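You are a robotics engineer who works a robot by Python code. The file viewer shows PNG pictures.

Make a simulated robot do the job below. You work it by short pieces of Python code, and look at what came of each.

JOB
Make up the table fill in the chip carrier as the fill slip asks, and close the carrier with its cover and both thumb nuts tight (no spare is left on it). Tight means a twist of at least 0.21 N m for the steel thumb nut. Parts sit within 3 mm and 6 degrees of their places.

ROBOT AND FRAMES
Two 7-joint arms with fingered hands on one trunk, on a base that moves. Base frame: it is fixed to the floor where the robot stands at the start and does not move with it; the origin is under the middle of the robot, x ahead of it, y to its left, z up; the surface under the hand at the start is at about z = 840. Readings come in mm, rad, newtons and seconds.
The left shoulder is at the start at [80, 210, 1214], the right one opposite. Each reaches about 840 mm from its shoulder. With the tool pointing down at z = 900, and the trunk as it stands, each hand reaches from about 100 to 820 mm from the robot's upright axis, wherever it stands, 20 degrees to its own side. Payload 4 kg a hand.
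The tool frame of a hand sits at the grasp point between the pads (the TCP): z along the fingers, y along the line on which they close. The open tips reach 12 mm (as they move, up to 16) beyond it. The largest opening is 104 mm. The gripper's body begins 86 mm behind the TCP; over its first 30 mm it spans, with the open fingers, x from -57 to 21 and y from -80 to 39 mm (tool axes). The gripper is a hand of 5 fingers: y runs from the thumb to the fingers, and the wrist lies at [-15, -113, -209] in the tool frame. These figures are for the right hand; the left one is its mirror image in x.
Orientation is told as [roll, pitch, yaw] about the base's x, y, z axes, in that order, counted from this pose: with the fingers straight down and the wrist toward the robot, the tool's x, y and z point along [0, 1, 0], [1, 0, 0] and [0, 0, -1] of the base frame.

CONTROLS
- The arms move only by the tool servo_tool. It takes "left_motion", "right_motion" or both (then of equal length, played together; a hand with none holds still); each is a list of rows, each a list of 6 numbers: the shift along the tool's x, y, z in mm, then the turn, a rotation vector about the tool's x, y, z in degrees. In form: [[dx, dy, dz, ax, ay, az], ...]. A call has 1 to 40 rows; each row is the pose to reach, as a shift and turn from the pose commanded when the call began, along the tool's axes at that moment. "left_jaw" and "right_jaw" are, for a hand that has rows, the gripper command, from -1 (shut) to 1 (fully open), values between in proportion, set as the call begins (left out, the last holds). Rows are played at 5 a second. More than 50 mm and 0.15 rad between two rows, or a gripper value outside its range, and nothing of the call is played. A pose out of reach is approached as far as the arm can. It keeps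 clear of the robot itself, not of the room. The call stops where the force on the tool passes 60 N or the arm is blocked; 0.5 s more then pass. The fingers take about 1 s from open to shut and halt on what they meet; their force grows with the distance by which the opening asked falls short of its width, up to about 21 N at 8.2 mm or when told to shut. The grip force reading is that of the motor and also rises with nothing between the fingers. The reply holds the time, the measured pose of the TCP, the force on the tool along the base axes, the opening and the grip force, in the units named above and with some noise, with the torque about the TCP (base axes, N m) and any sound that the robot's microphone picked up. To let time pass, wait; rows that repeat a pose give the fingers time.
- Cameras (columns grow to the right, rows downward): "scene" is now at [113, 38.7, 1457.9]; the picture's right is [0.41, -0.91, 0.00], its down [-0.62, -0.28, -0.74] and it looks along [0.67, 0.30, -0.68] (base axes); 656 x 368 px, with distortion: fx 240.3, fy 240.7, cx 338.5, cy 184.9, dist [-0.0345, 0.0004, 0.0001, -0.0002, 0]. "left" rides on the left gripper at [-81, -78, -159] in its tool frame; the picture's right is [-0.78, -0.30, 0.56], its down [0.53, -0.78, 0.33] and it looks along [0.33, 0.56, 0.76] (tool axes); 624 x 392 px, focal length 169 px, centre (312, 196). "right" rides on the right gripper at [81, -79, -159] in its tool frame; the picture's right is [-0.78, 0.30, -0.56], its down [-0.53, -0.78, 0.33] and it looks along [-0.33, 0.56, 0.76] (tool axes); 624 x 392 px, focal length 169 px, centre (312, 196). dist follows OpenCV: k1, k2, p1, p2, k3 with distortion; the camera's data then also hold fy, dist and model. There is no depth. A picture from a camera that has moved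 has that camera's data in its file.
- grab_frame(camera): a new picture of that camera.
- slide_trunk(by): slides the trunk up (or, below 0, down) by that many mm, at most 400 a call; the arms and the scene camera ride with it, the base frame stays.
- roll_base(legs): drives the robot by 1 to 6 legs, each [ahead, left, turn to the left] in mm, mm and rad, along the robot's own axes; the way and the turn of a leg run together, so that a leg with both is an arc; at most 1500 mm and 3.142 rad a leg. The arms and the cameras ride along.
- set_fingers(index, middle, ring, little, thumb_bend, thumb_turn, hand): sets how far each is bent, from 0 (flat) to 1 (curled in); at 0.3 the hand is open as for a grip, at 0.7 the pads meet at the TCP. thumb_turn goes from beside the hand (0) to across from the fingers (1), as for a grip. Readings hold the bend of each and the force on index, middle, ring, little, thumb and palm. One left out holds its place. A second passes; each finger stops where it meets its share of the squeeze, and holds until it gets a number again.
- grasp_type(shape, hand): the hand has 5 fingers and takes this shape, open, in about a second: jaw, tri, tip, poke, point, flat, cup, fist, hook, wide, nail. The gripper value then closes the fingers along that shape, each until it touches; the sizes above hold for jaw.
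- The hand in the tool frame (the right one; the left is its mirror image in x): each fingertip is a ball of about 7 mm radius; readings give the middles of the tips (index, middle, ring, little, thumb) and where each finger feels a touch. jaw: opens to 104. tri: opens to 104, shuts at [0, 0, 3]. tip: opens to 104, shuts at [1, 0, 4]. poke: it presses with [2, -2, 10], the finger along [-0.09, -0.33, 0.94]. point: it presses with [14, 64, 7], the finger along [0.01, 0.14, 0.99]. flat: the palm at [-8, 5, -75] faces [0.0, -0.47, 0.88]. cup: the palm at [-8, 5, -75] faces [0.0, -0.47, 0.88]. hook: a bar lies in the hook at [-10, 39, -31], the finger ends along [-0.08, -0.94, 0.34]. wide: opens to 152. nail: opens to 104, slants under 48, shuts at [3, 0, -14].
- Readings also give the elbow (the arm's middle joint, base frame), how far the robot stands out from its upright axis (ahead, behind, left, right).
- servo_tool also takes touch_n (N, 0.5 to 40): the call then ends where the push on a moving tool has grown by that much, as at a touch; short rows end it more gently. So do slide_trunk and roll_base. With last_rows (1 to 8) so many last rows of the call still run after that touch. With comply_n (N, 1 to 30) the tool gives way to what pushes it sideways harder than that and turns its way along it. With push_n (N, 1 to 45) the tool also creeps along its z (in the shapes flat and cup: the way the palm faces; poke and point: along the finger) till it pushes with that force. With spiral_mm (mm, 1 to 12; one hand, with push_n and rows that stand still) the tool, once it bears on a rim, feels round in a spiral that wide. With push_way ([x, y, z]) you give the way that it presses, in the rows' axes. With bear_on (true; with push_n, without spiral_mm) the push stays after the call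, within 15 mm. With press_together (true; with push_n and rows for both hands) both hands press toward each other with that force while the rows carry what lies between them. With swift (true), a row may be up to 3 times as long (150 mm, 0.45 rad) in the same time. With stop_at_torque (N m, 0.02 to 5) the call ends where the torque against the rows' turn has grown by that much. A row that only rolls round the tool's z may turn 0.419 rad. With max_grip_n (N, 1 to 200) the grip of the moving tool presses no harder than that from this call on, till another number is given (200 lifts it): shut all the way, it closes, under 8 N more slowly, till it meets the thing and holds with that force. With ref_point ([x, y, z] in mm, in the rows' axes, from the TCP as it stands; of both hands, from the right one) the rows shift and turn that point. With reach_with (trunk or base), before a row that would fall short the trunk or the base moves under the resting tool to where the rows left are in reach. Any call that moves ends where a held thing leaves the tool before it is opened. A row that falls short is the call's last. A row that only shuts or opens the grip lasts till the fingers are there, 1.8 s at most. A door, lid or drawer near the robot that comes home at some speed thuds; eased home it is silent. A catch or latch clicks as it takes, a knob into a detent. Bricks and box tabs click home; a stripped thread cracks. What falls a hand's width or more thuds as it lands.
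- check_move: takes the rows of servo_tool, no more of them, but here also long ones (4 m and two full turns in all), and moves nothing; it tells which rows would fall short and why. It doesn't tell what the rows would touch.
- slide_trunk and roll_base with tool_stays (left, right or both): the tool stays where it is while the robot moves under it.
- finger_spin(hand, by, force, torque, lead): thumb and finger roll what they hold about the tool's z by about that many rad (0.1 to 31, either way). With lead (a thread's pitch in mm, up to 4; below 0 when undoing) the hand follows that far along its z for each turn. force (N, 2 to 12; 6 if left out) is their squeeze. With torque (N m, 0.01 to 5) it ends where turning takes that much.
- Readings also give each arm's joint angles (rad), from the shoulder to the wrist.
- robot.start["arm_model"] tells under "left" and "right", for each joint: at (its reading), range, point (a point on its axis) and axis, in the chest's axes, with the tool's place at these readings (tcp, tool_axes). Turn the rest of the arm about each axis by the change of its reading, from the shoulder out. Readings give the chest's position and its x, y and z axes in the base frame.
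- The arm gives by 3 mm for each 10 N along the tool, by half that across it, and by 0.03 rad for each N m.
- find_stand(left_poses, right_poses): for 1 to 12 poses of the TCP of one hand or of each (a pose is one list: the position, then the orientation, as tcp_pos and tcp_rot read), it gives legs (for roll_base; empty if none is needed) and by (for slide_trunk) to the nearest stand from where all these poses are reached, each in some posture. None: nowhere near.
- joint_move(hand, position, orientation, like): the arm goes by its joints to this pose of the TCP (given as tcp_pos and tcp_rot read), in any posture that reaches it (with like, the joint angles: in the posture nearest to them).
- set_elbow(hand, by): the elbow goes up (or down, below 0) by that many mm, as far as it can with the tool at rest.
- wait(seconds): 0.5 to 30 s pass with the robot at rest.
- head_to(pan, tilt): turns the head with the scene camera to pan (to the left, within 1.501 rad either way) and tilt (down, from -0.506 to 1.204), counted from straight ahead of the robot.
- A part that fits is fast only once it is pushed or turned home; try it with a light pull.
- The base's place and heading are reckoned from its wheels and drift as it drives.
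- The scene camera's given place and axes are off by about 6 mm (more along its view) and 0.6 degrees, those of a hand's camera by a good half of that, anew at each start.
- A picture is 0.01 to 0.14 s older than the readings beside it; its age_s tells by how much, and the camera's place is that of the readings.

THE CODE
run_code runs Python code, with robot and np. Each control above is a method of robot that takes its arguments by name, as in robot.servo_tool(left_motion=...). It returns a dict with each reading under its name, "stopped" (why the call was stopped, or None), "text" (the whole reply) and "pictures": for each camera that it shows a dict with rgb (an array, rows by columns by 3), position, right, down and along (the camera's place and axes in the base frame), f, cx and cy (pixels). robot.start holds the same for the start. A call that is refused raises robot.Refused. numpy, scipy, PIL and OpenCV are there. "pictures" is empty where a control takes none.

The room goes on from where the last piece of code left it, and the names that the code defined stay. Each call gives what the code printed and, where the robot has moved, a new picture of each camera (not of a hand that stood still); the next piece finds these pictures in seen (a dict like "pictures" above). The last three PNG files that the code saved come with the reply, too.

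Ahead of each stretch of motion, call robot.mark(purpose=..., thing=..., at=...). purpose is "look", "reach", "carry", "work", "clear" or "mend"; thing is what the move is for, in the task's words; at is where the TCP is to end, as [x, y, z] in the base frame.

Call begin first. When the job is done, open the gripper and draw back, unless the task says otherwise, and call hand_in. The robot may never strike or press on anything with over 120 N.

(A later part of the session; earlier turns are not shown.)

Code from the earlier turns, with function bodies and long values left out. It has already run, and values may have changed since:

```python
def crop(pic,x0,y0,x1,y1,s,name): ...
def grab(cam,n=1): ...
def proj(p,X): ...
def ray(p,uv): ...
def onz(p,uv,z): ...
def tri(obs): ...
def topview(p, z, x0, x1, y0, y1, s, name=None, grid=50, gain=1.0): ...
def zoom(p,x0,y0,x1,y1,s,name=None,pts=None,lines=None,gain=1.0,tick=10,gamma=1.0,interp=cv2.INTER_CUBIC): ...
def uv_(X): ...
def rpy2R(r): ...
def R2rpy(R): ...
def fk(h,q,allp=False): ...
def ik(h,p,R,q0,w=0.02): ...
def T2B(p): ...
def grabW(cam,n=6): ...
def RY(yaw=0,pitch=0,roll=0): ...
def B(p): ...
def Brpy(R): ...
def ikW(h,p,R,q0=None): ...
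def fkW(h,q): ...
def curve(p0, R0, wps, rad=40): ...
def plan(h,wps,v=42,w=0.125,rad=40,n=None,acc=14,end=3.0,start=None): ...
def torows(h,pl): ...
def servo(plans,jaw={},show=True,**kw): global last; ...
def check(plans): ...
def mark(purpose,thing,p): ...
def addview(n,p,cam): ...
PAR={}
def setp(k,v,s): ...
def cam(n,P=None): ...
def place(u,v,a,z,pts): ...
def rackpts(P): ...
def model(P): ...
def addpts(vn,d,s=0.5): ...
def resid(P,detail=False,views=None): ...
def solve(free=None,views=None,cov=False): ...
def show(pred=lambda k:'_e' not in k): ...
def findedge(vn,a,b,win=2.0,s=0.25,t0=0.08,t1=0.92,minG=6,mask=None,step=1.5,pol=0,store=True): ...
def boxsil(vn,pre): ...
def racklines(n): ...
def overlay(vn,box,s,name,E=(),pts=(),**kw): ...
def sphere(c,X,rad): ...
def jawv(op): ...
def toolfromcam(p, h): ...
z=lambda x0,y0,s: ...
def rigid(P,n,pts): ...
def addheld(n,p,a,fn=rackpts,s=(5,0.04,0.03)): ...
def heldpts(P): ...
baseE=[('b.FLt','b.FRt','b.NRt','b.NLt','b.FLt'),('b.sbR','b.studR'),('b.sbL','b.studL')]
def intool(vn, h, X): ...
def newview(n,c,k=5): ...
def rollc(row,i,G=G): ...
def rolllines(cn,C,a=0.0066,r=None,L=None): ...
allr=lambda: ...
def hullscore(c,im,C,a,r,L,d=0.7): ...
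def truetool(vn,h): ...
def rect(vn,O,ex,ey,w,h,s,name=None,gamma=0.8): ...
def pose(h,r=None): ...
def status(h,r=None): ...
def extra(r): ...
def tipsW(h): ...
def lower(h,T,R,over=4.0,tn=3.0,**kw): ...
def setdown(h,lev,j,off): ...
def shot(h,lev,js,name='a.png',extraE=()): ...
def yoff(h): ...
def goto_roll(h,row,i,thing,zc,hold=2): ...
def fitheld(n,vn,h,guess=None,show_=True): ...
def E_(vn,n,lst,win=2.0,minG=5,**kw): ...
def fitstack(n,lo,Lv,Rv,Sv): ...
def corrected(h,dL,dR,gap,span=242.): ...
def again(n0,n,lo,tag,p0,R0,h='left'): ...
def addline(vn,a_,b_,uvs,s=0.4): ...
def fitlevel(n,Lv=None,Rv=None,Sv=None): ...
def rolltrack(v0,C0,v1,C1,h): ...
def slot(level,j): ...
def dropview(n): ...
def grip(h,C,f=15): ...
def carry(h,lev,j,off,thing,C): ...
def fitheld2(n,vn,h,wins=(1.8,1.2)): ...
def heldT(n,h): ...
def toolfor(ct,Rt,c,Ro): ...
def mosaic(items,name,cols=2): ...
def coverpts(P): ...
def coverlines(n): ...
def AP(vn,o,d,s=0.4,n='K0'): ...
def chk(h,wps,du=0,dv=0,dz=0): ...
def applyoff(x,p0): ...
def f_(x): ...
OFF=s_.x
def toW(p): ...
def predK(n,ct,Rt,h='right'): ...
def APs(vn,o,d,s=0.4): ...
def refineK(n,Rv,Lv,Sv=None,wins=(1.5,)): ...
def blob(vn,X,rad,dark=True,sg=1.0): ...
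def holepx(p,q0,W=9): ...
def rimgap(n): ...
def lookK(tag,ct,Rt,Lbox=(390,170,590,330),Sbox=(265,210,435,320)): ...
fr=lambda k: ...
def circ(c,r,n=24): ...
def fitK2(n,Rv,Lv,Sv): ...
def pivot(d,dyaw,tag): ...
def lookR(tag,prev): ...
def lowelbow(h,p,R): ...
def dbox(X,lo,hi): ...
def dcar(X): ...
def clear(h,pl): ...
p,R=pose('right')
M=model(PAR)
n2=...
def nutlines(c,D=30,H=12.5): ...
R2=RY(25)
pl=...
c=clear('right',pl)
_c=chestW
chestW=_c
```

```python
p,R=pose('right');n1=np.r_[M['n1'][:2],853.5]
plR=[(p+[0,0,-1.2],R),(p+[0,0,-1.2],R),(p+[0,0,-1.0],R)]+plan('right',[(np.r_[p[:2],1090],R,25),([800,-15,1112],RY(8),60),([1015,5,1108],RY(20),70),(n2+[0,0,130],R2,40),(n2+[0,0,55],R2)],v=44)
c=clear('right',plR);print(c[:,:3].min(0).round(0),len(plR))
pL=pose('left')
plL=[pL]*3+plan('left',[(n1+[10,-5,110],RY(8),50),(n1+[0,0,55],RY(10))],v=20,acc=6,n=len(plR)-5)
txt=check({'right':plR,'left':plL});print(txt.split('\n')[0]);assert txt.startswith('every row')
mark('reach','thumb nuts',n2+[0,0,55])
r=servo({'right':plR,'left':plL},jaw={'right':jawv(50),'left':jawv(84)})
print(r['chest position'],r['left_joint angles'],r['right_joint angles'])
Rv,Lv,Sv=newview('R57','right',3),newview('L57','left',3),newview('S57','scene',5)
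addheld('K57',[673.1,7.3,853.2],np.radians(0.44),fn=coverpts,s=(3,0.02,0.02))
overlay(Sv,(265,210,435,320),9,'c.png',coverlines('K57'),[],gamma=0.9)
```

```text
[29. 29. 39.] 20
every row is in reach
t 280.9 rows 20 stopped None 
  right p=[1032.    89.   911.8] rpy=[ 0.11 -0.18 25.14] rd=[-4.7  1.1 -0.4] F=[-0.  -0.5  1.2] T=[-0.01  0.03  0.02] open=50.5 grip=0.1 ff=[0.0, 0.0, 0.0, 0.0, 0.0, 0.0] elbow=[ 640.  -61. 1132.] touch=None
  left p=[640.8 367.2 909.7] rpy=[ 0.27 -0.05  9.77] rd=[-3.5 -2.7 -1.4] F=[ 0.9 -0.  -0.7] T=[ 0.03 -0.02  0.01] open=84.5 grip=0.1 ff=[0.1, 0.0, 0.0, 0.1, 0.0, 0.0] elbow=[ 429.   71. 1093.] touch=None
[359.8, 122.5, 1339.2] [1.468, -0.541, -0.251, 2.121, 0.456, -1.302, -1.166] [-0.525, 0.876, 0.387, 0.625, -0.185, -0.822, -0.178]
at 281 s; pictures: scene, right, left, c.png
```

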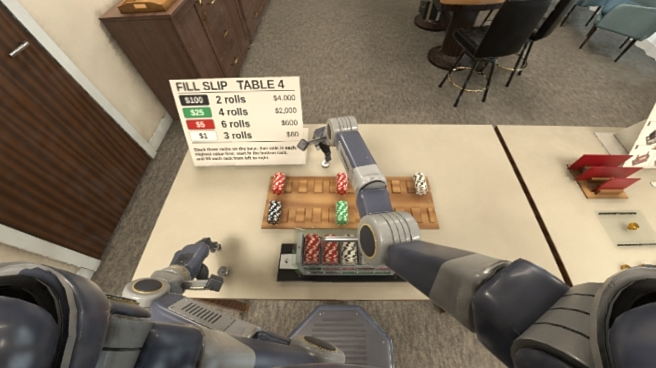

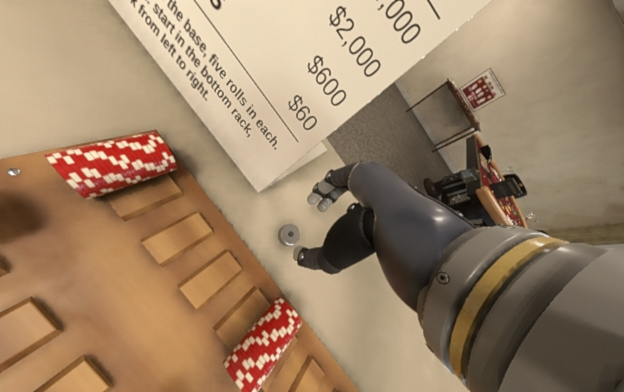

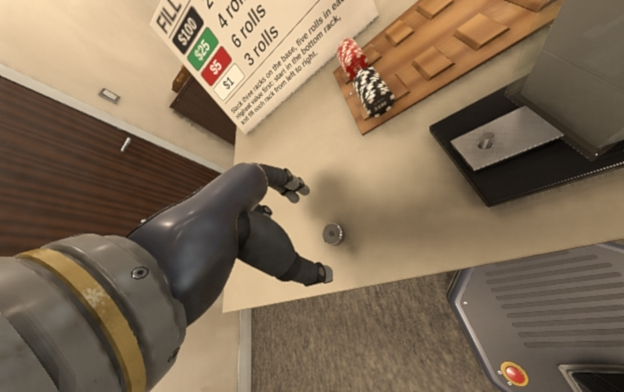

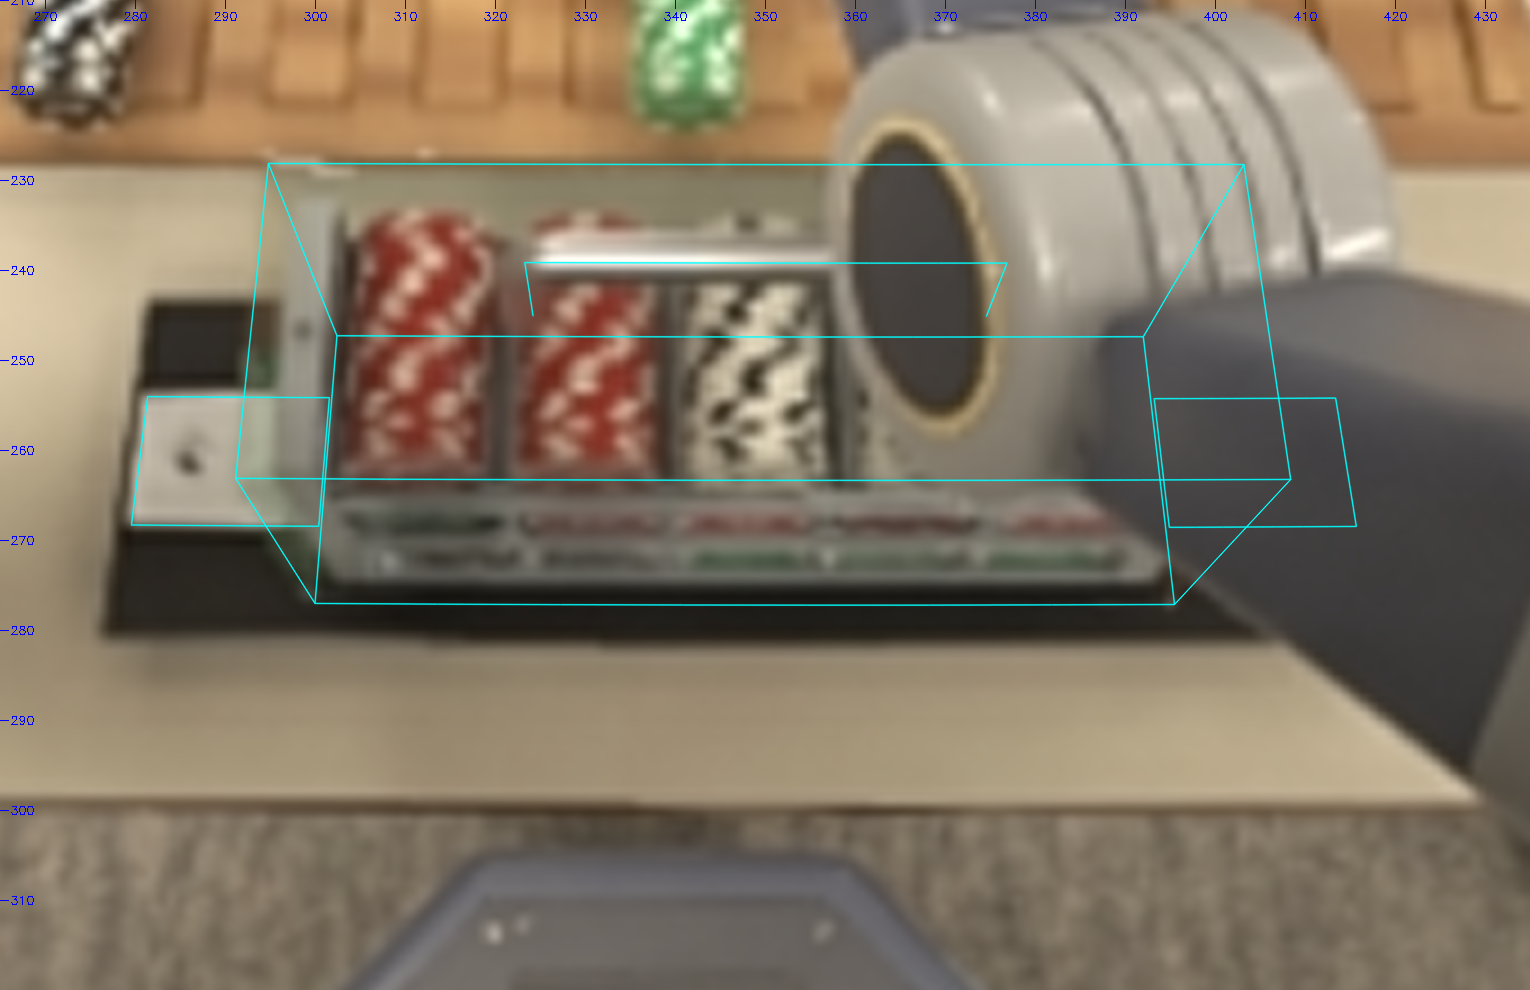

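```python
try:
    r=robot.grasp_type(shape='tip',hand='both');last=r
except robot.Refused as ex:
    print('refused',ex)
    for hh in('right','left'): r=robot.grasp_type(shape='tip',hand=hh);last=r
print(r['clock'],r['left_shape'],r['right_shape'],r['left_fingertips'],r['right_fingertips']);print(status('left'));print(status('right'))
Rv,Lv=newview('R58','right',4),newview('L58','left',4)
mosaic([('L58',(310,210,360,260),15,dict(lines=nutlines(np.r_[M['n1'][:2],842.3],30,12))),('R58',(265,210,315,260),15,dict(lines=nutlines(np.r_[M['n2'][:2],842.3],30,12)))],'a.png')
overlay('L57',(420,70,624,220),7,'b.png',coverlines('K57')+baseE,['b.studL'],gamma=0.8)
```

```text
refused no such shape or hand
282.7 tip tip [[0.3, 57.9, 2.0], [9.4, -4.3, -42.7], [25.4, -6.8, -55.6], [36.4, -8.0, -62.1], [0.7, -59.3, 1.1]] [[-0.5, 55.5, 2.1], [-9.1, -3.2, -46.7], [-23.9, -7.0, -54.6], [-36.0, -8.5, -61.5], [-0.1, -59.6, 1.1]]
left p=[640.9 367.2 909.7] rpy=[ 0.27 -0.05  9.78] rd=[-3.6 -2.7 -1.4] F=[ 0.6  1.2 -0.5] T=[-0.    0.02 -0.01] open=97.2 grip=0.1 ff=[0.1, 0.0, 0.1, 0.0, 0.0, 0.0] elbow=[ 429.   71. 1093.] touch=None
right p=[1032.    89.   911.9] rpy=[ 0.1  -0.18 25.13] rd=[-4.8  1.1 -0.4] F=[-0.7 -0.1  0.3] T=[0.01 0.02 0.04] open=95.3 grip=0.1 ff=[0.0, 0.0, 0.0, 0.1, 0.0, 0.1] elbow=[ 640.  -61. 1132.] touch=None
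at 283 s; pictures: scene, right, left, a.png, b.png
```

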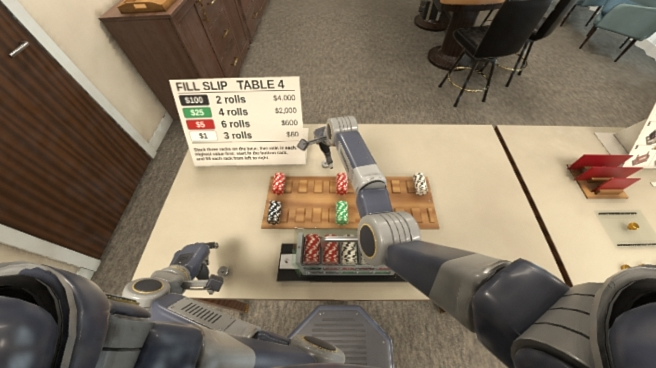

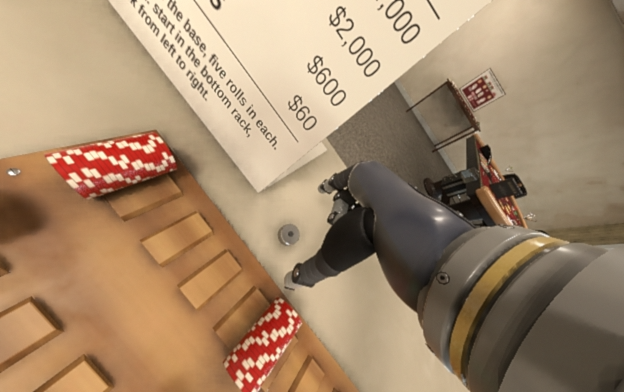

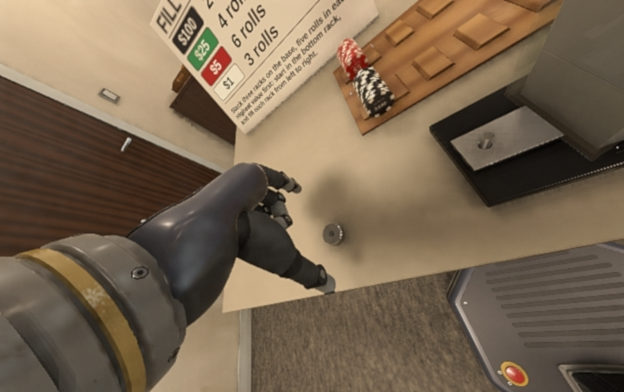

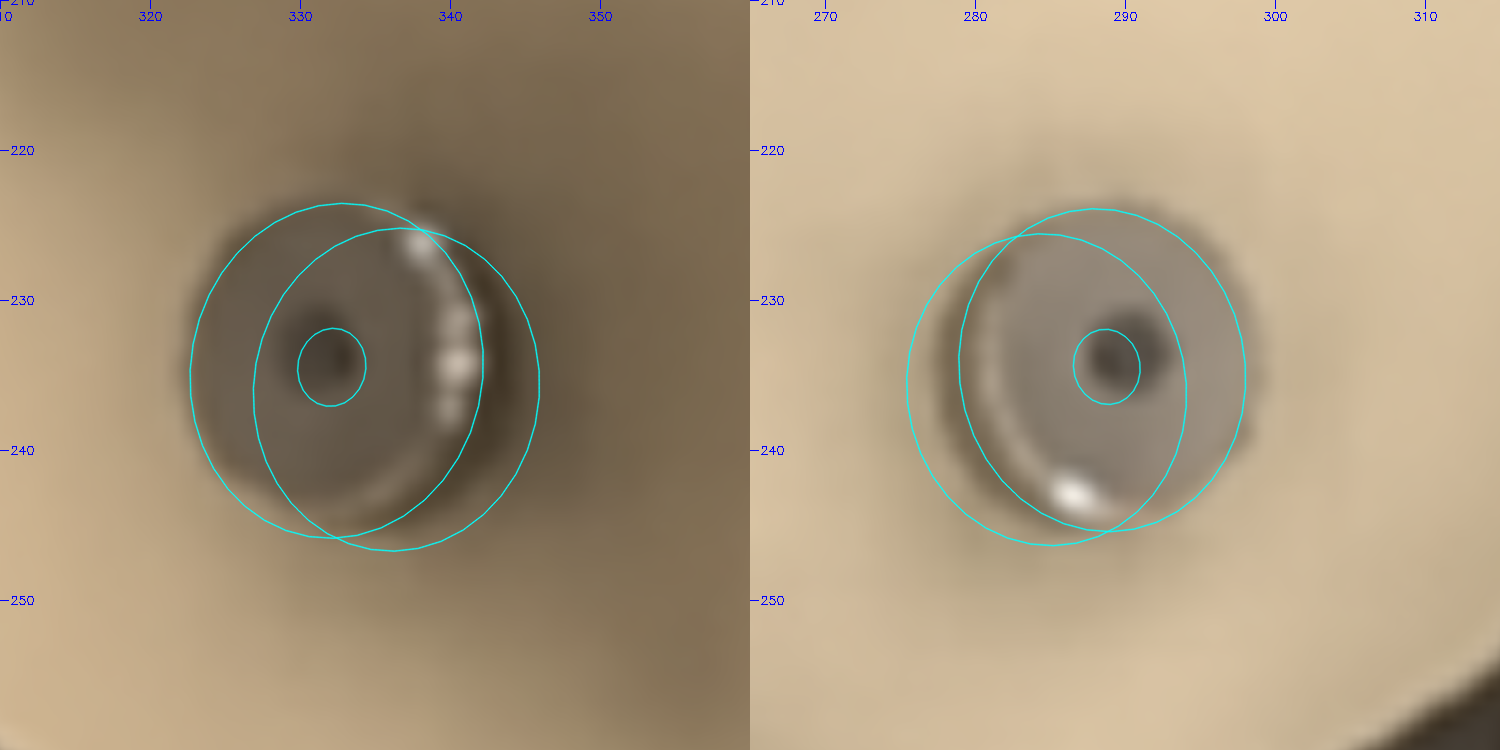

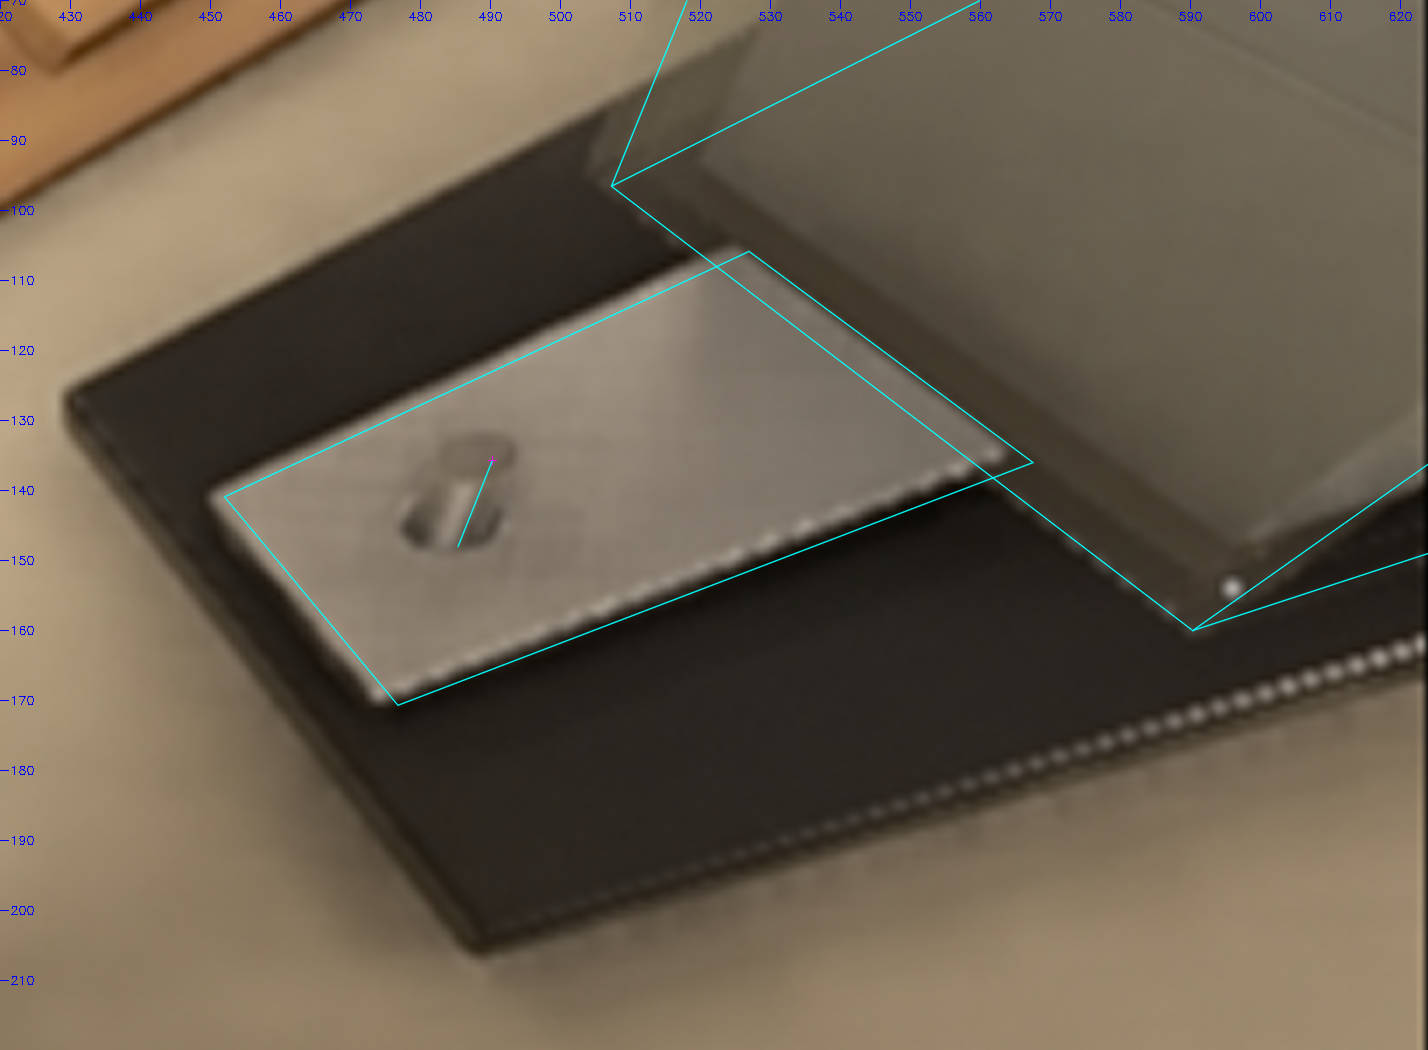

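```python
NL=onz(cam('L58'),np.array([331.2,233.1]),854.3);NR=onz(cam('R58'),np.array([290.3,233.5]),854.3);print(NL,NR)
RL,R2=RY(10),RY(25)
gL=np.r_[(NL[:2]+M['n1'][:2])/2,857.0];gR=np.r_[(NR[:2]+M['n2'][:2])/2,857.0]
mark('reach','thumb nuts',gR)
plL=plan('left',[(gL,RL)],v=12,acc=3,n=8);plR=plan('right',[(gR,R2)],v=12,acc=3,n=8)
txt=check({'right':plR,'left':plL});print(txt.split('\n')[0])
r=servo({'right':plR,'left':plL},jaw={'right':jawv(46),'left':jawv(46)})
print(r['chest position'],r['left_fingertips'],r['right_fingertips'],r['right_joint angles'])
Rv,Lv=newview('R59','right',4),newview('L59','left',4)
mosaic([('L59',(280,185,350,275),10,dict(lines=nutlines(np.r_[M['n1'][:2],842.3],30,12)+[sphere(cam('L59'),X,6.3) for X in tipsW('left')[[0,4]]])),('R59',(275,185,345,275),10,dict(lines=nutlines(np.r_[M['n2'][:2],842.3],30,12)+[sphere(cam('R59'),X,6.3) for X in tipsW('right')[[0,4]]]))],'a.png')
```

```text
[642.42 367.26 854.3 ] [1033.29   86.21  854.3 ]
every row is in reach
t 285.0 rows 8 stopped None 
  right p=[1031.7   86.4  855.9] rpy=[ 0.12 -0.16 25.03] rd=[-4.4  1.6  1.2] F=[ 0.8  0.1 -0.6] T=[ 0.04 -0.01  0.02] open=45.9 grip=0.0 ff=[0.0, 0.0, 0.0, 0.1, 0.1, 0.0] elbow=[ 652.  -66. 1140.] touch=None
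  left p=[639.3 367.6 855.8] rpy=[-0.33  0.15 10.31] rd=[-1.7 -2.5 -0.8] F=[-0.1 -0.8  0.2] T=[-0.02  0.   -0.02] open=43.9 grip=0.0 ff=[0.1, 0.1, 0.0, 0.0, 0.1, 0.1] elbow=[ 435.   76. 1091.] touch=None
[359.9, 122.6, 1338.9] [[0.7, 29.3, 4.1], [8.6, -4.1, -47.0], [25.4, -6.8, -55.6], [36.4, -8.0, -62.1], [0.2, -31.3, 3.5]] [[-0.6, 29.9, 4.0], [-9.1, -3.2, -46.7], [-23.9, -7.0, -54.6], [-36.1, -8.4, -61.5], [0.3, -30.5, 2.8]] [-0.475, 0.904, 0.375, 0.38, -0.199, -0.616, -0.168]
at 285 s; pictures: scene, right, left, a.png
```

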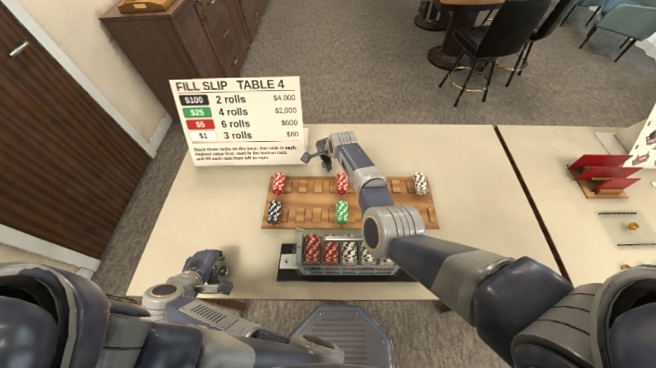

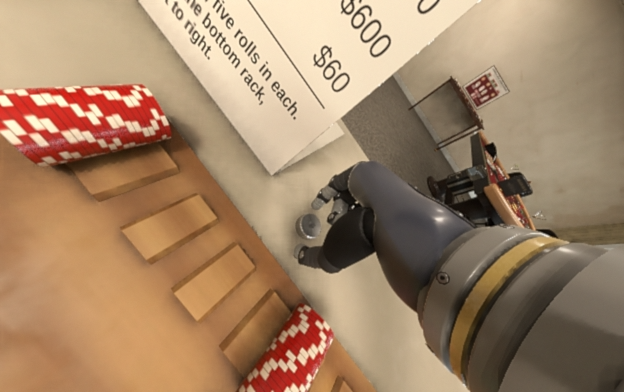

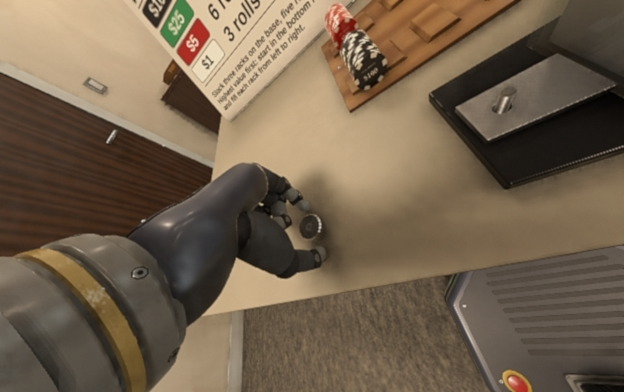

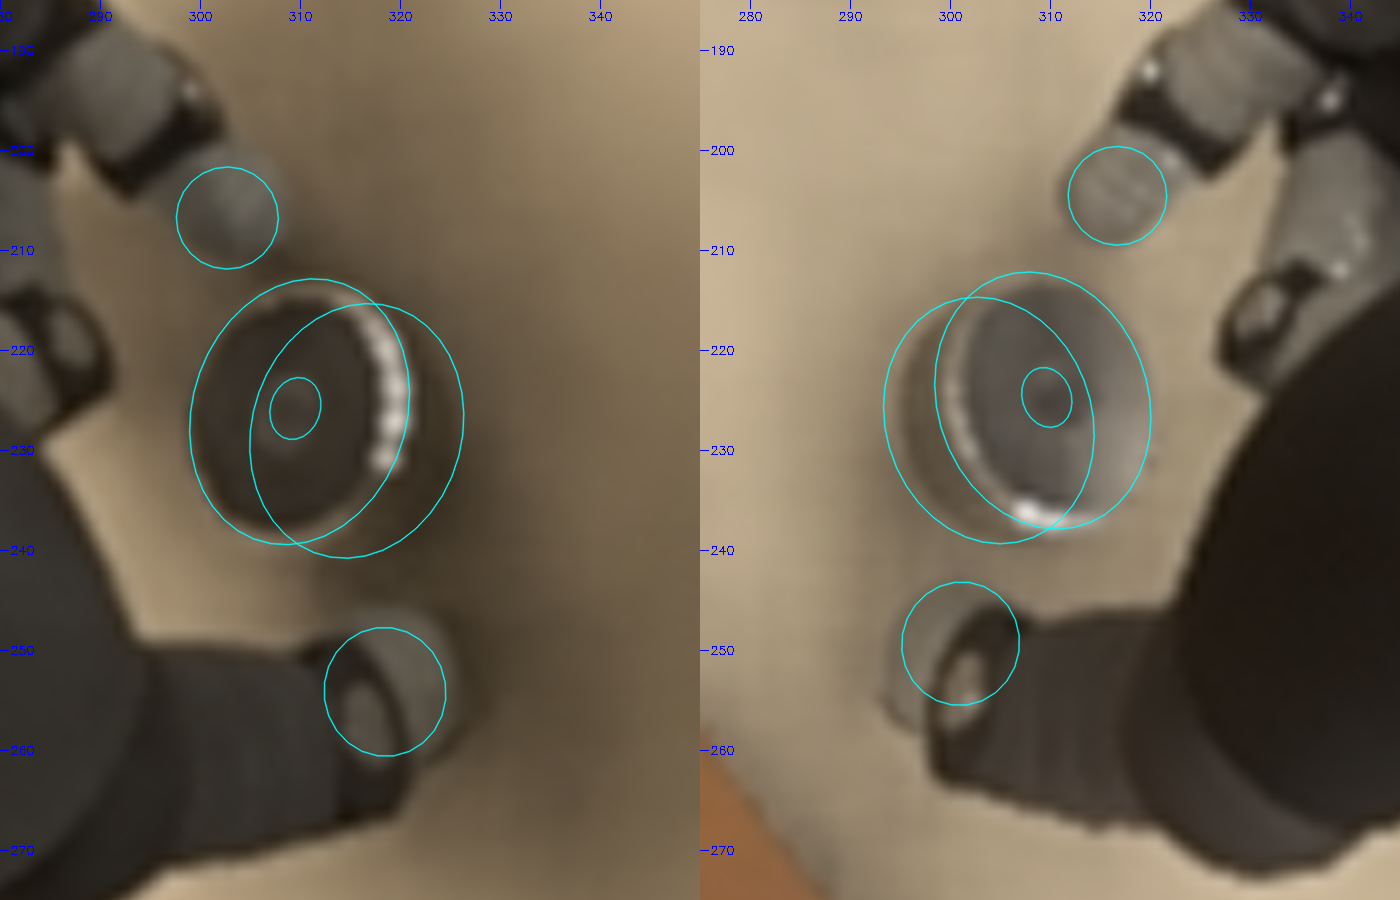

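```python
pl_={}
for hh,d in(('left',[-0.8,1.2]),('right',[0.4,-0.5])):
    p,R=pose(hh);tp=p+R@[d[0],d[1],0];tp[2]=854.0;pl_[hh]=[(tp,R)]*3
r=servo(pl_,push_n=2.0)
r=servo({hh:[pose(hh)]*2 for hh in('left','right')},jaw={'left':-1,'right':-1},max_grip_n=8,push_n=2.0)
print(r['left_fingertips'],r['right_fingertips'])
Rv,Lv=newview('R60','right',4),newview('L60','left',4)
mosaic([('L60',(280,185,350,275),10,dict(lines=nutlines(np.r_[M['n1'][:2],842.3],30,12)+[sphere(cam('L60'),X,6.3) for X in tipsW('left')[[0,4]]])),('R60',(275,185,345,275),10,dict(lines=nutlines(np.r_[M['n2'][:2],842.3],30,12)+[sphere(cam('R60'),X,6.3) for X in tipsW('right')[[0,4]]]))],'a.png')
```

```text
t 285.9 rows 3 stopped None 
  left p=[641.6 365.6 853.4] rpy=[-0.29  0.06 10.35] rd=[-3.2 -1.3 -2.3] F=[ 0.  -0.4  0.8] T=[ 0.02 -0.07 -0.01] open=43.7 grip=0.0 ff=[0.6, 0.0, 0.0, 0.0, 0.0, 0.1] elbow=[ 436.   75. 1094.] touch=[[-3.0, 33.2, 12.0], None, None, None, None]
  right p=[1031.3   87.   851.7] rpy=[ 0.13 -0.03 25.  ] rd=[-4.   1.1  0.4] F=[0.  0.2 2.4] T=[0.01 0.02 0.01] open=46.4 grip=0.0 ff=[0.1, 0.0, 0.0, 0.1, 1.7, 0.1] elbow=[ 655.  -68. 1140.] touch=[None, None, None, None, [4.1, -35.2, 12.0]]
t 288.7 rows 2 stopped None 
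  left p=[641.2 365.3 853.5] rpy=[-0.33  0.08 10.34] rd=[-3.1 -1.3 -2.2] F=[-0.5 -0.9  1.4] T=[-0.   -0.01 -0.02] open=23.1 grip=3.8 ff=[5.4, 0.0, 0.0, 0.1, 3.9, 0.0] elbow=[ 432.   73. 1089.] touch=[[-0.4, 16.1, 6.9], None, None, None, [1.4, -15.7, 3.7]]
  right p=[1031.1   86.9  852.2] rpy=[ 0.13 -0.08 25.05] rd=[-4.   1.2  0.4] F=[0.3 1.3 2.2] T=[ 0.    0.   -0.01] open=21.9 grip=8.2 ff=[8.8, 0.0, 0.0, 0.1, 9.6, 0.0] elbow=[ 652.  -66. 1138.] touch=[[-0.4, 13.8, 4.8], None, None, None, [1.2, -16.4, 4.9]]
[[0.2, 18.4, 3.2], [9.5, -5.5, -54.9], [25.7, -6.6, -62.2], [37.5, -6.5, -67.8], [0.3, -21.5, 2.7]] [[0.6, 18.1, 4.1], [-8.5, -2.9, -57.7], [-24.9, -5.8, -64.7], [-37.3, -7.0, -69.7], [0.5, -20.9, 2.8]]
at 289 s; pictures: scene, right, left, a.png
```

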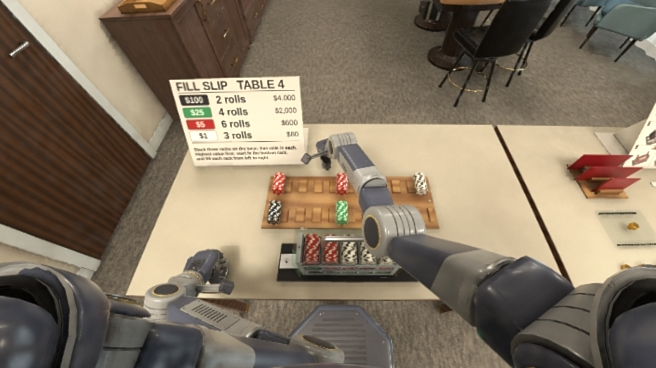

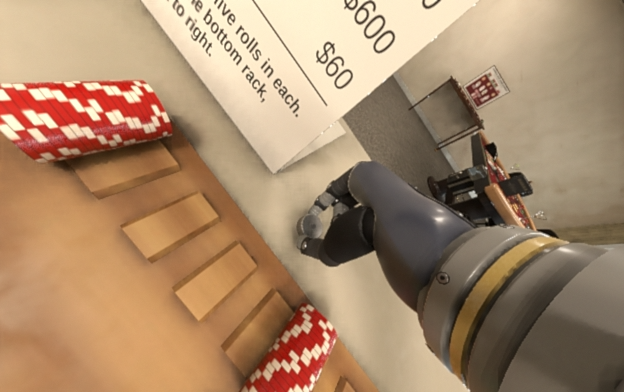

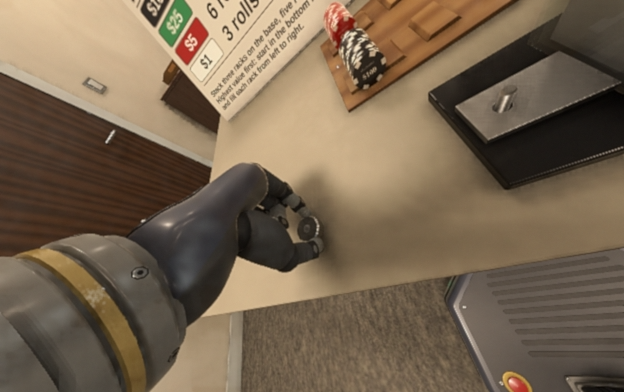

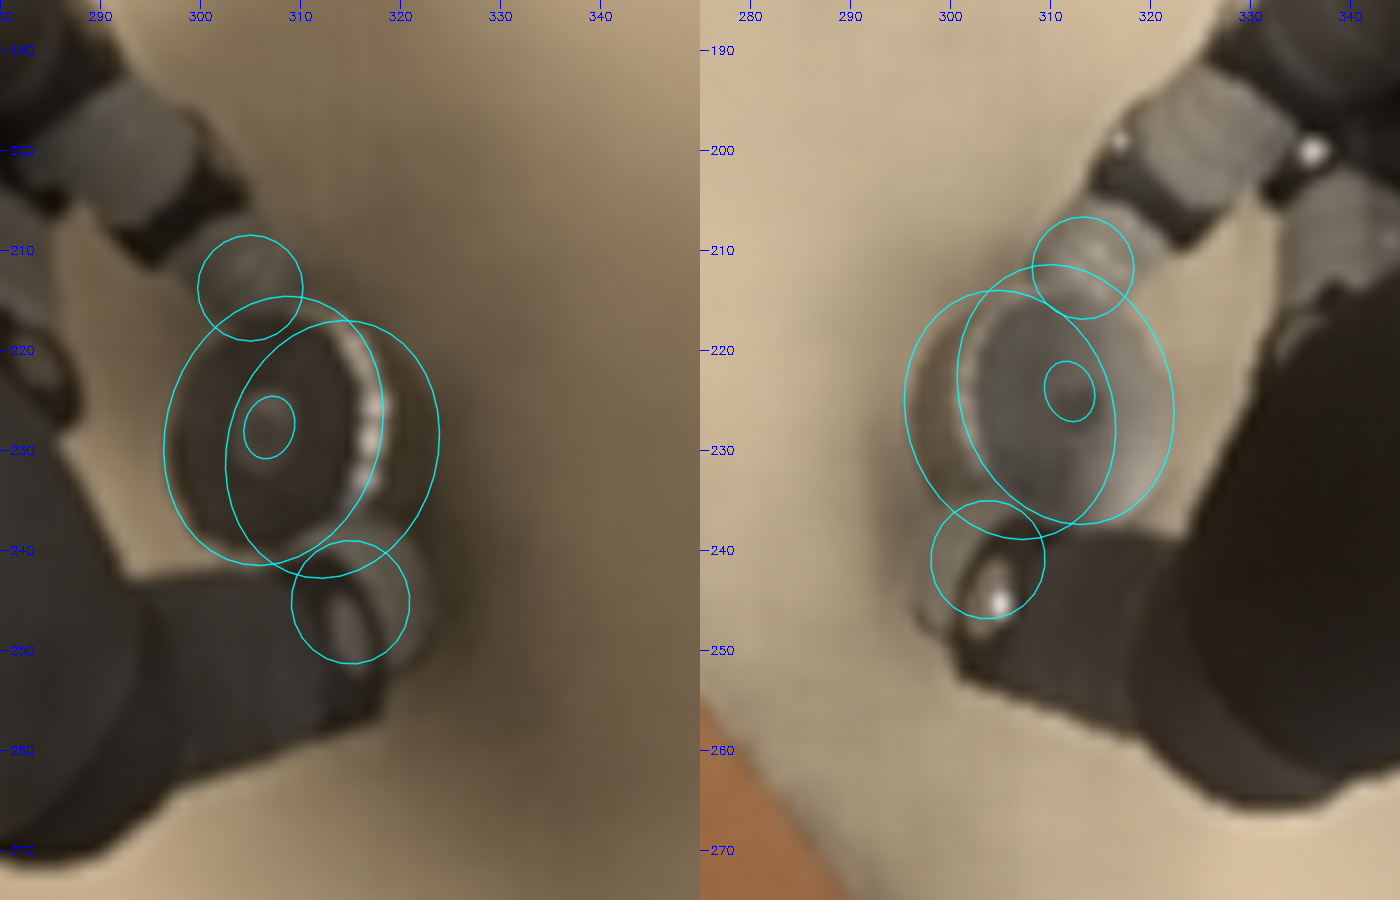

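```python
pl_={}
for hh in('left','right'):
    p,R=pose(hh);pl_[hh]=[(p+[0,0,d],R) for d in(0.3,0.6,3,8,14,20)]
mark('carry','thumb nuts',pl_['right'][-1][0])
r=servo(pl_)
print(r['left_fingertips'],r['right_fingertips'])
Rv,Lv=newview('R61','right',4),newview('L61','left',4)
mosaic([('L60',(285,200,335,260),11,None),('L61',(285,200,335,260),11,None),('R60',(285,200,335,260),11,None),('R61',(285,200,335,260),11,None)],'a.png')
```

```text
t 290.3 rows 6 stopped None 
  left p=[641.5 366.1 873.8] rpy=[-0.22  0.22 10.19] rd=[-2.3 -1.9 -3.1] F=[-0.7 -0.2 -0.1] T=[ 0.01 -0.02  0.01] open=22.8 grip=7.8 ff=[6.8, 0.1, 0.0, 0.0, 6.9, 0.0] elbow=[ 429.   71. 1092.] touch=[[0.6, 13.3, 3.8], None, None, None, [1.6, -14.6, 3.1]]
  right p=[1030.3   87.7  871.9] rpy=[ 0.14 -0.22 25.07] rd=[-3.9 -0.3 -1.3] F=[-0.4  0.8 -0.5] T=[0.01 0.02 0.01] open=21.8 grip=8.3 ff=[7.7, 0.0, 0.1, 0.0, 7.7, 0.1] elbow=[ 645.  -65. 1132.] touch=[[0.4, 13.3, 3.6], None, None, None, [-0.6, -14.7, 2.9]]
[[0.2, 18.4, 3.2], [8.8, -1.6, -57.4], [25.2, -5.0, -63.7], [36.8, -6.1, -68.9], [0.2, -19.9, 2.9]] [[0.6, 18.1, 4.1], [-9.3, -1.6, -57.4], [-24.5, -5.1, -65.5], [-37.3, -7.0, -69.7], [0.5, -20.9, 2.8]]
at 290 s; pictures: scene, right, left, a.png
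```

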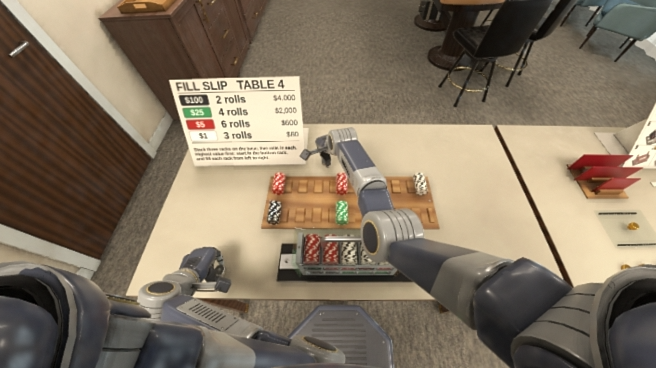

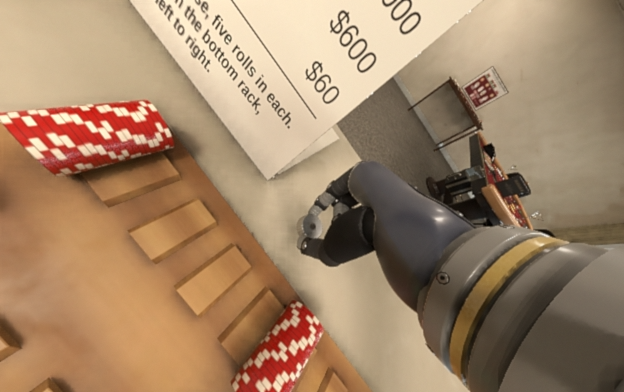

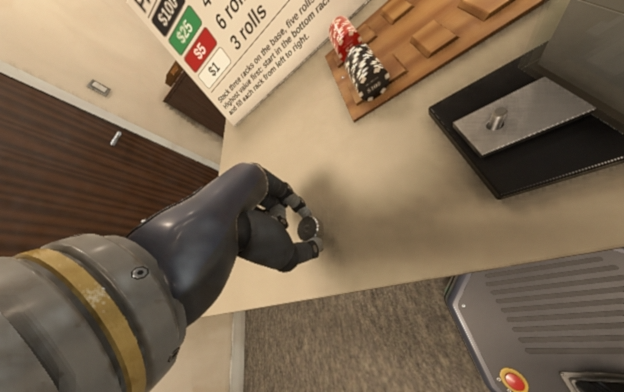

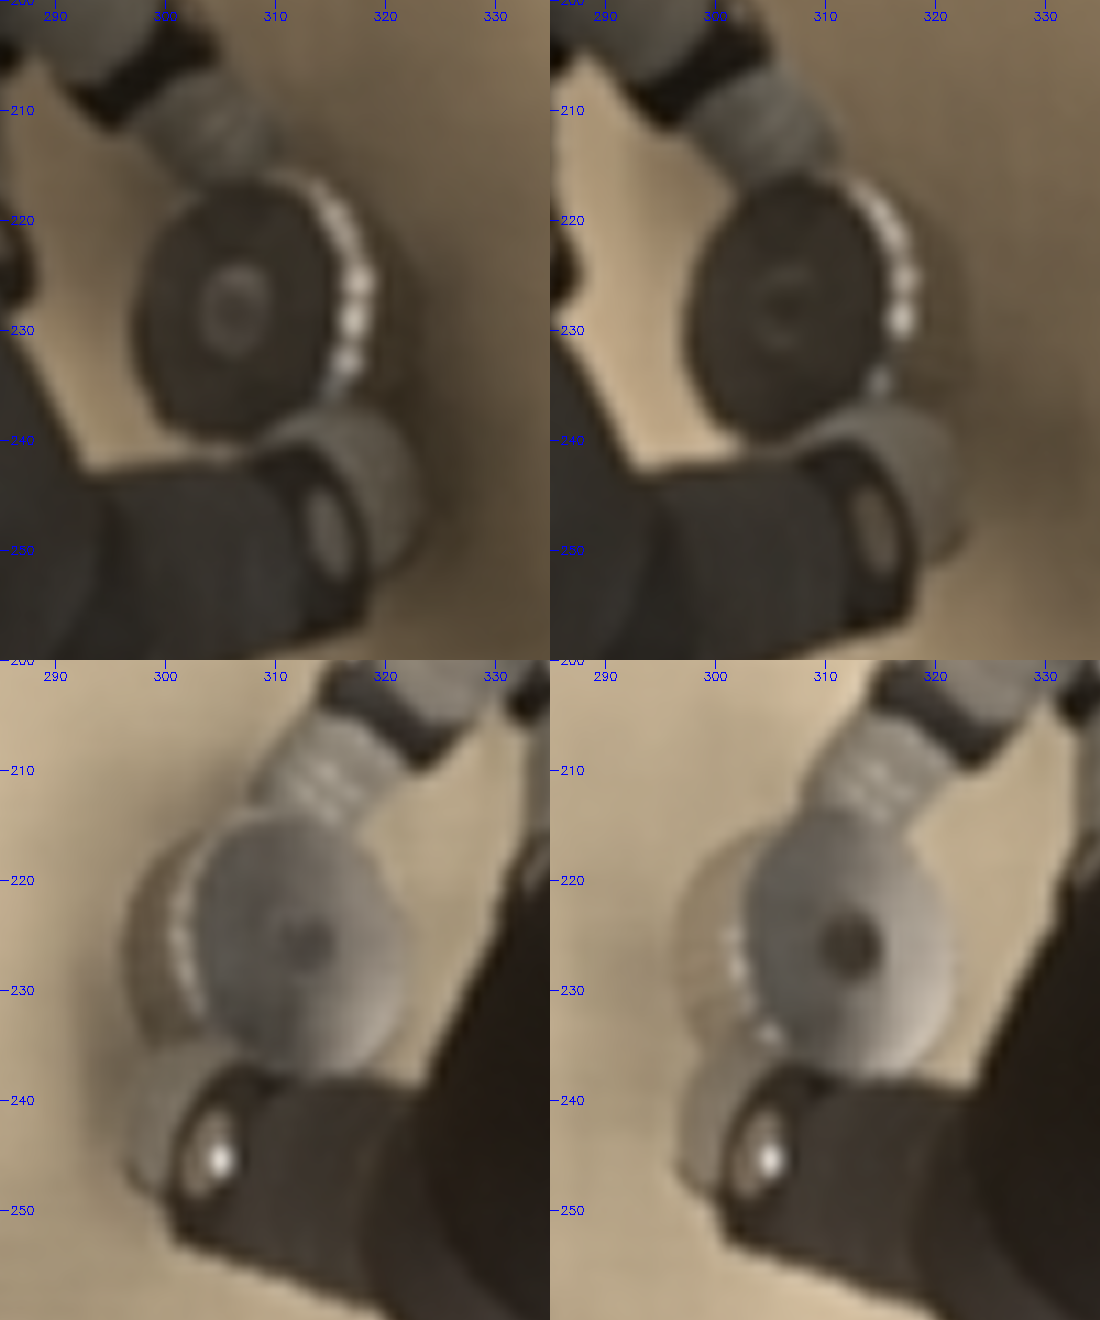

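```python
M=model(PAR);SL,SR=M['b.studL'],M['b.studR'];print(SL,SR)
p,R=pose('right');RsR,RsL=RY(3),RY(-3)
hR=SR+[0,0,25];hL=SL+[0,0,25]
plR=plan('right',[(np.r_[1025,80,945],R,40),([1030,-120,975],RY(15),80),([850,-245,985],RY(5),80),(hR+[0,-35,55],RsR,40),(hR,RsR)],v=44)
c=clear('right',plR)
for (q,Rq),cc in zip(plR,c): print(q.round(0),cc.round(0),lowelbow('right',q,Rq)[1].round(0))
pL,RL=pose('left')
plL=plan('left',[(np.r_[pL[:2],925],RL,30),(hL+[0,25,30],RsL,25),(hL,RsL)],v=20,acc=6,n=len(plR))
print(clear('left',plL).min(0).round(0))
print(check({'right':plR,'left':plL}))
```

```text
[671.77 182.57 873.77] [ 674.47 -167.89  873.77]
[1030.   87.  882.] [ 33.  33.  34. 179. 230. 178. 571.] [ 658.  -93. 1130.]
[1028.   84.  905.] [ 30.  30.  33. 187. 229. 181. 559.] [ 654.  -95. 1125.]
[1026.   70.  938.] [ 29.  29.  35. 202. 228. 191. 540.] [ 650. -102. 1119.]
[1026.   31.  952.] [ 32.  32.  37. 209. 229. 200. 522.] [ 645. -118. 1110.]
[1027.  -10.  959.] [ 40.  40.  45. 212. 231. 205. 510.] [ 641. -134. 1103.]
[1028.  -52.  965.] [ 44.  44.  54. 215. 233. 211. 499.] [ 638. -149. 1098.]
[1021.  -93.  970.] [ 42.  42.  52. 213. 228. 209. 485.] [ 630. -163. 1091.]
[1002. -130.  975.] [ 39.  39.  49. 204. 211. 198. 463.] [ 613. -175. 1081.]
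[ 973. -159.  978.] [ 41.  41.  51. 193. 186. 179. 433.] [ 589. -184. 1068.]
[ 938. -184.  980.] [ 52.  52.  58. 182. 160. 156. 401.] [ 561. -189. 1056.]
[ 904. -207.  982.] [ 70.  70.  69. 177. 141. 138. 370.] [ 533. -191. 1048.]
[ 865. -224.  982.] [ 93.  93.  82. 174. 124. 121. 338.] [ 501. -188. 1041.]
[ 824. -232.  979.] [123. 123.  98. 171. 104. 108. 305.] [ 463. -179. 1038.]
[ 783. -229.  973.] [161. 161. 115. 164.  83.  94. 273.] [ 420. -164. 1041.]
[ 743. -219.  966.] [208. 206. 133. 153.  71.  80. 245.] [ 373. -145. 1053.]
[ 703. -209.  958.] [258. 250. 147. 144.  60.  78. 222.] [ 325. -123. 1075.]
[ 679. -195.  940.] [302. 281. 138. 128.  42.  70. 221.] [ 287. -116. 1101.]
[ 674. -181.  919.] [321. 293. 117. 107.  28.  53. 235.] [ 270. -133. 1110.]
[ 674. -172.  905.] [327. 296. 102.  92.  19.  41. 247.] [ 265. -148. 1112.]
[ 674. -168.  899.] [329. 297.  95.  85.  15.  35. 253.] [ 263. -156. 1112.]
[219. 219.  97.  87.  15.  37. 223.]
every row is in reach
left fingertips at the last pose, as now bent (base frame): [[626.0, 339.0, 892.0], [603.0, 343.0, 953.0], [597.0, 358.0, 960.0], [594.0, 370.0, 965.0], [587.0, 331.0, 893.0]]
right fingertips at the last pose, as now bent (base frame): [[710.0, 1.0, 896.0], [693.0, -13.0, 958.0], [695.0, -29.0, 965.0], [697.0, -42.0, 970.0], [673.0, -10.0, 897.0]]
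at 290 s; pictures: scene
```

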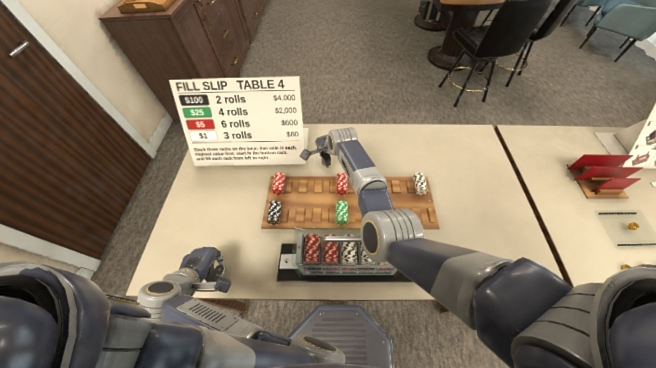

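```python
mark('carry','thumb nuts',SL+[0,0,11])
r=servo({'right':plR,'left':plL})
print(r['left_fingertips'],r['right_fingertips']);print(r['left_joint angles'],r['right_joint angles'],r['chest position'])
print([ (k,r[k]) for k in r if 'allow' in k])
Rv,Lv,Sv=newview('R62','right',5),newview('L62','left',5),newview('S62','scene',5)
tabE=lambda e:[('K57.'+e+a,'K57.'+e+b) for a,b in(('Fti','Fto'),('Fto','Nto'),('Nto','Nti'),('Nti','Fti'))]
overlay('L62',(260,170,400,290),10,'a.png',tabE('L')+baseE,['b.studL','K57.holeL'],gamma=0.7)
overlay('R62',(224,170,364,290),10,'b.png',tabE('R')+baseE,['b.studR','K57.holeR'],gamma=0.7)
```

```text
t 295.4 rows 20 stopped None 
  right p=[ 676.8 -172.   901.2] rpy=[-0.22  0.09  2.9 ] rd=[-2.8  0.4  0.3] F=[ 0.2  0.5 -0.8] T=[-0.04 -0.02 -0.01] open=22.0 grip=8.4 ff=[8.3, 0.0, 0.0, 0.1, 8.5, 0.0] elbow=[ 262. -216. 1112.] touch=[[-0.7, 13.8, 3.4], None, None, None, [1.5, -15.6, 3.0]]
  left p=[672.6 182.2 897.7] rpy=[ 0.23 -0.22 -3.04] rd=[-2.4 -0.8 -0.7] F=[-0.3  0.2 -0.7] T=[-0.    0.03  0.  ] open=21.6 grip=8.0 ff=[7.4, 0.0, 0.0, 0.1, 7.5, 0.0] elbow=[ 378.  -18. 1207.] touch=[[0.7, 14.6, 4.2], None, None, None, [0.9, -14.5, 2.4]]
[[0.6, 19.2, 4.8], [8.6, -2.2, -58.4], [26.0, -3.3, -65.1], [37.6, -6.0, -69.8], [0.2, -19.9, 2.9]] [[0.6, 18.1, 4.1], [-9.0, -2.2, -59.4], [-25.4, -4.2, -66.2], [-37.1, -5.8, -69.5], [0.5, -20.9, 2.6]]
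[1.316, -1.065, -0.506, 2.124, 0.204, -0.85, -1.292] [-0.194, -0.658, 0.152, 2.149, 0.072, -0.852, 0.028] [356.9, 119.3, 1338.5]
[("left joints allow a turn about the tool's z of", [0.0, -0.175]), ("right joints allow a turn about the tool's z of", [2.618, -2.269])]
at 295 s; pictures: scene, right, left, a.png, b.png
```

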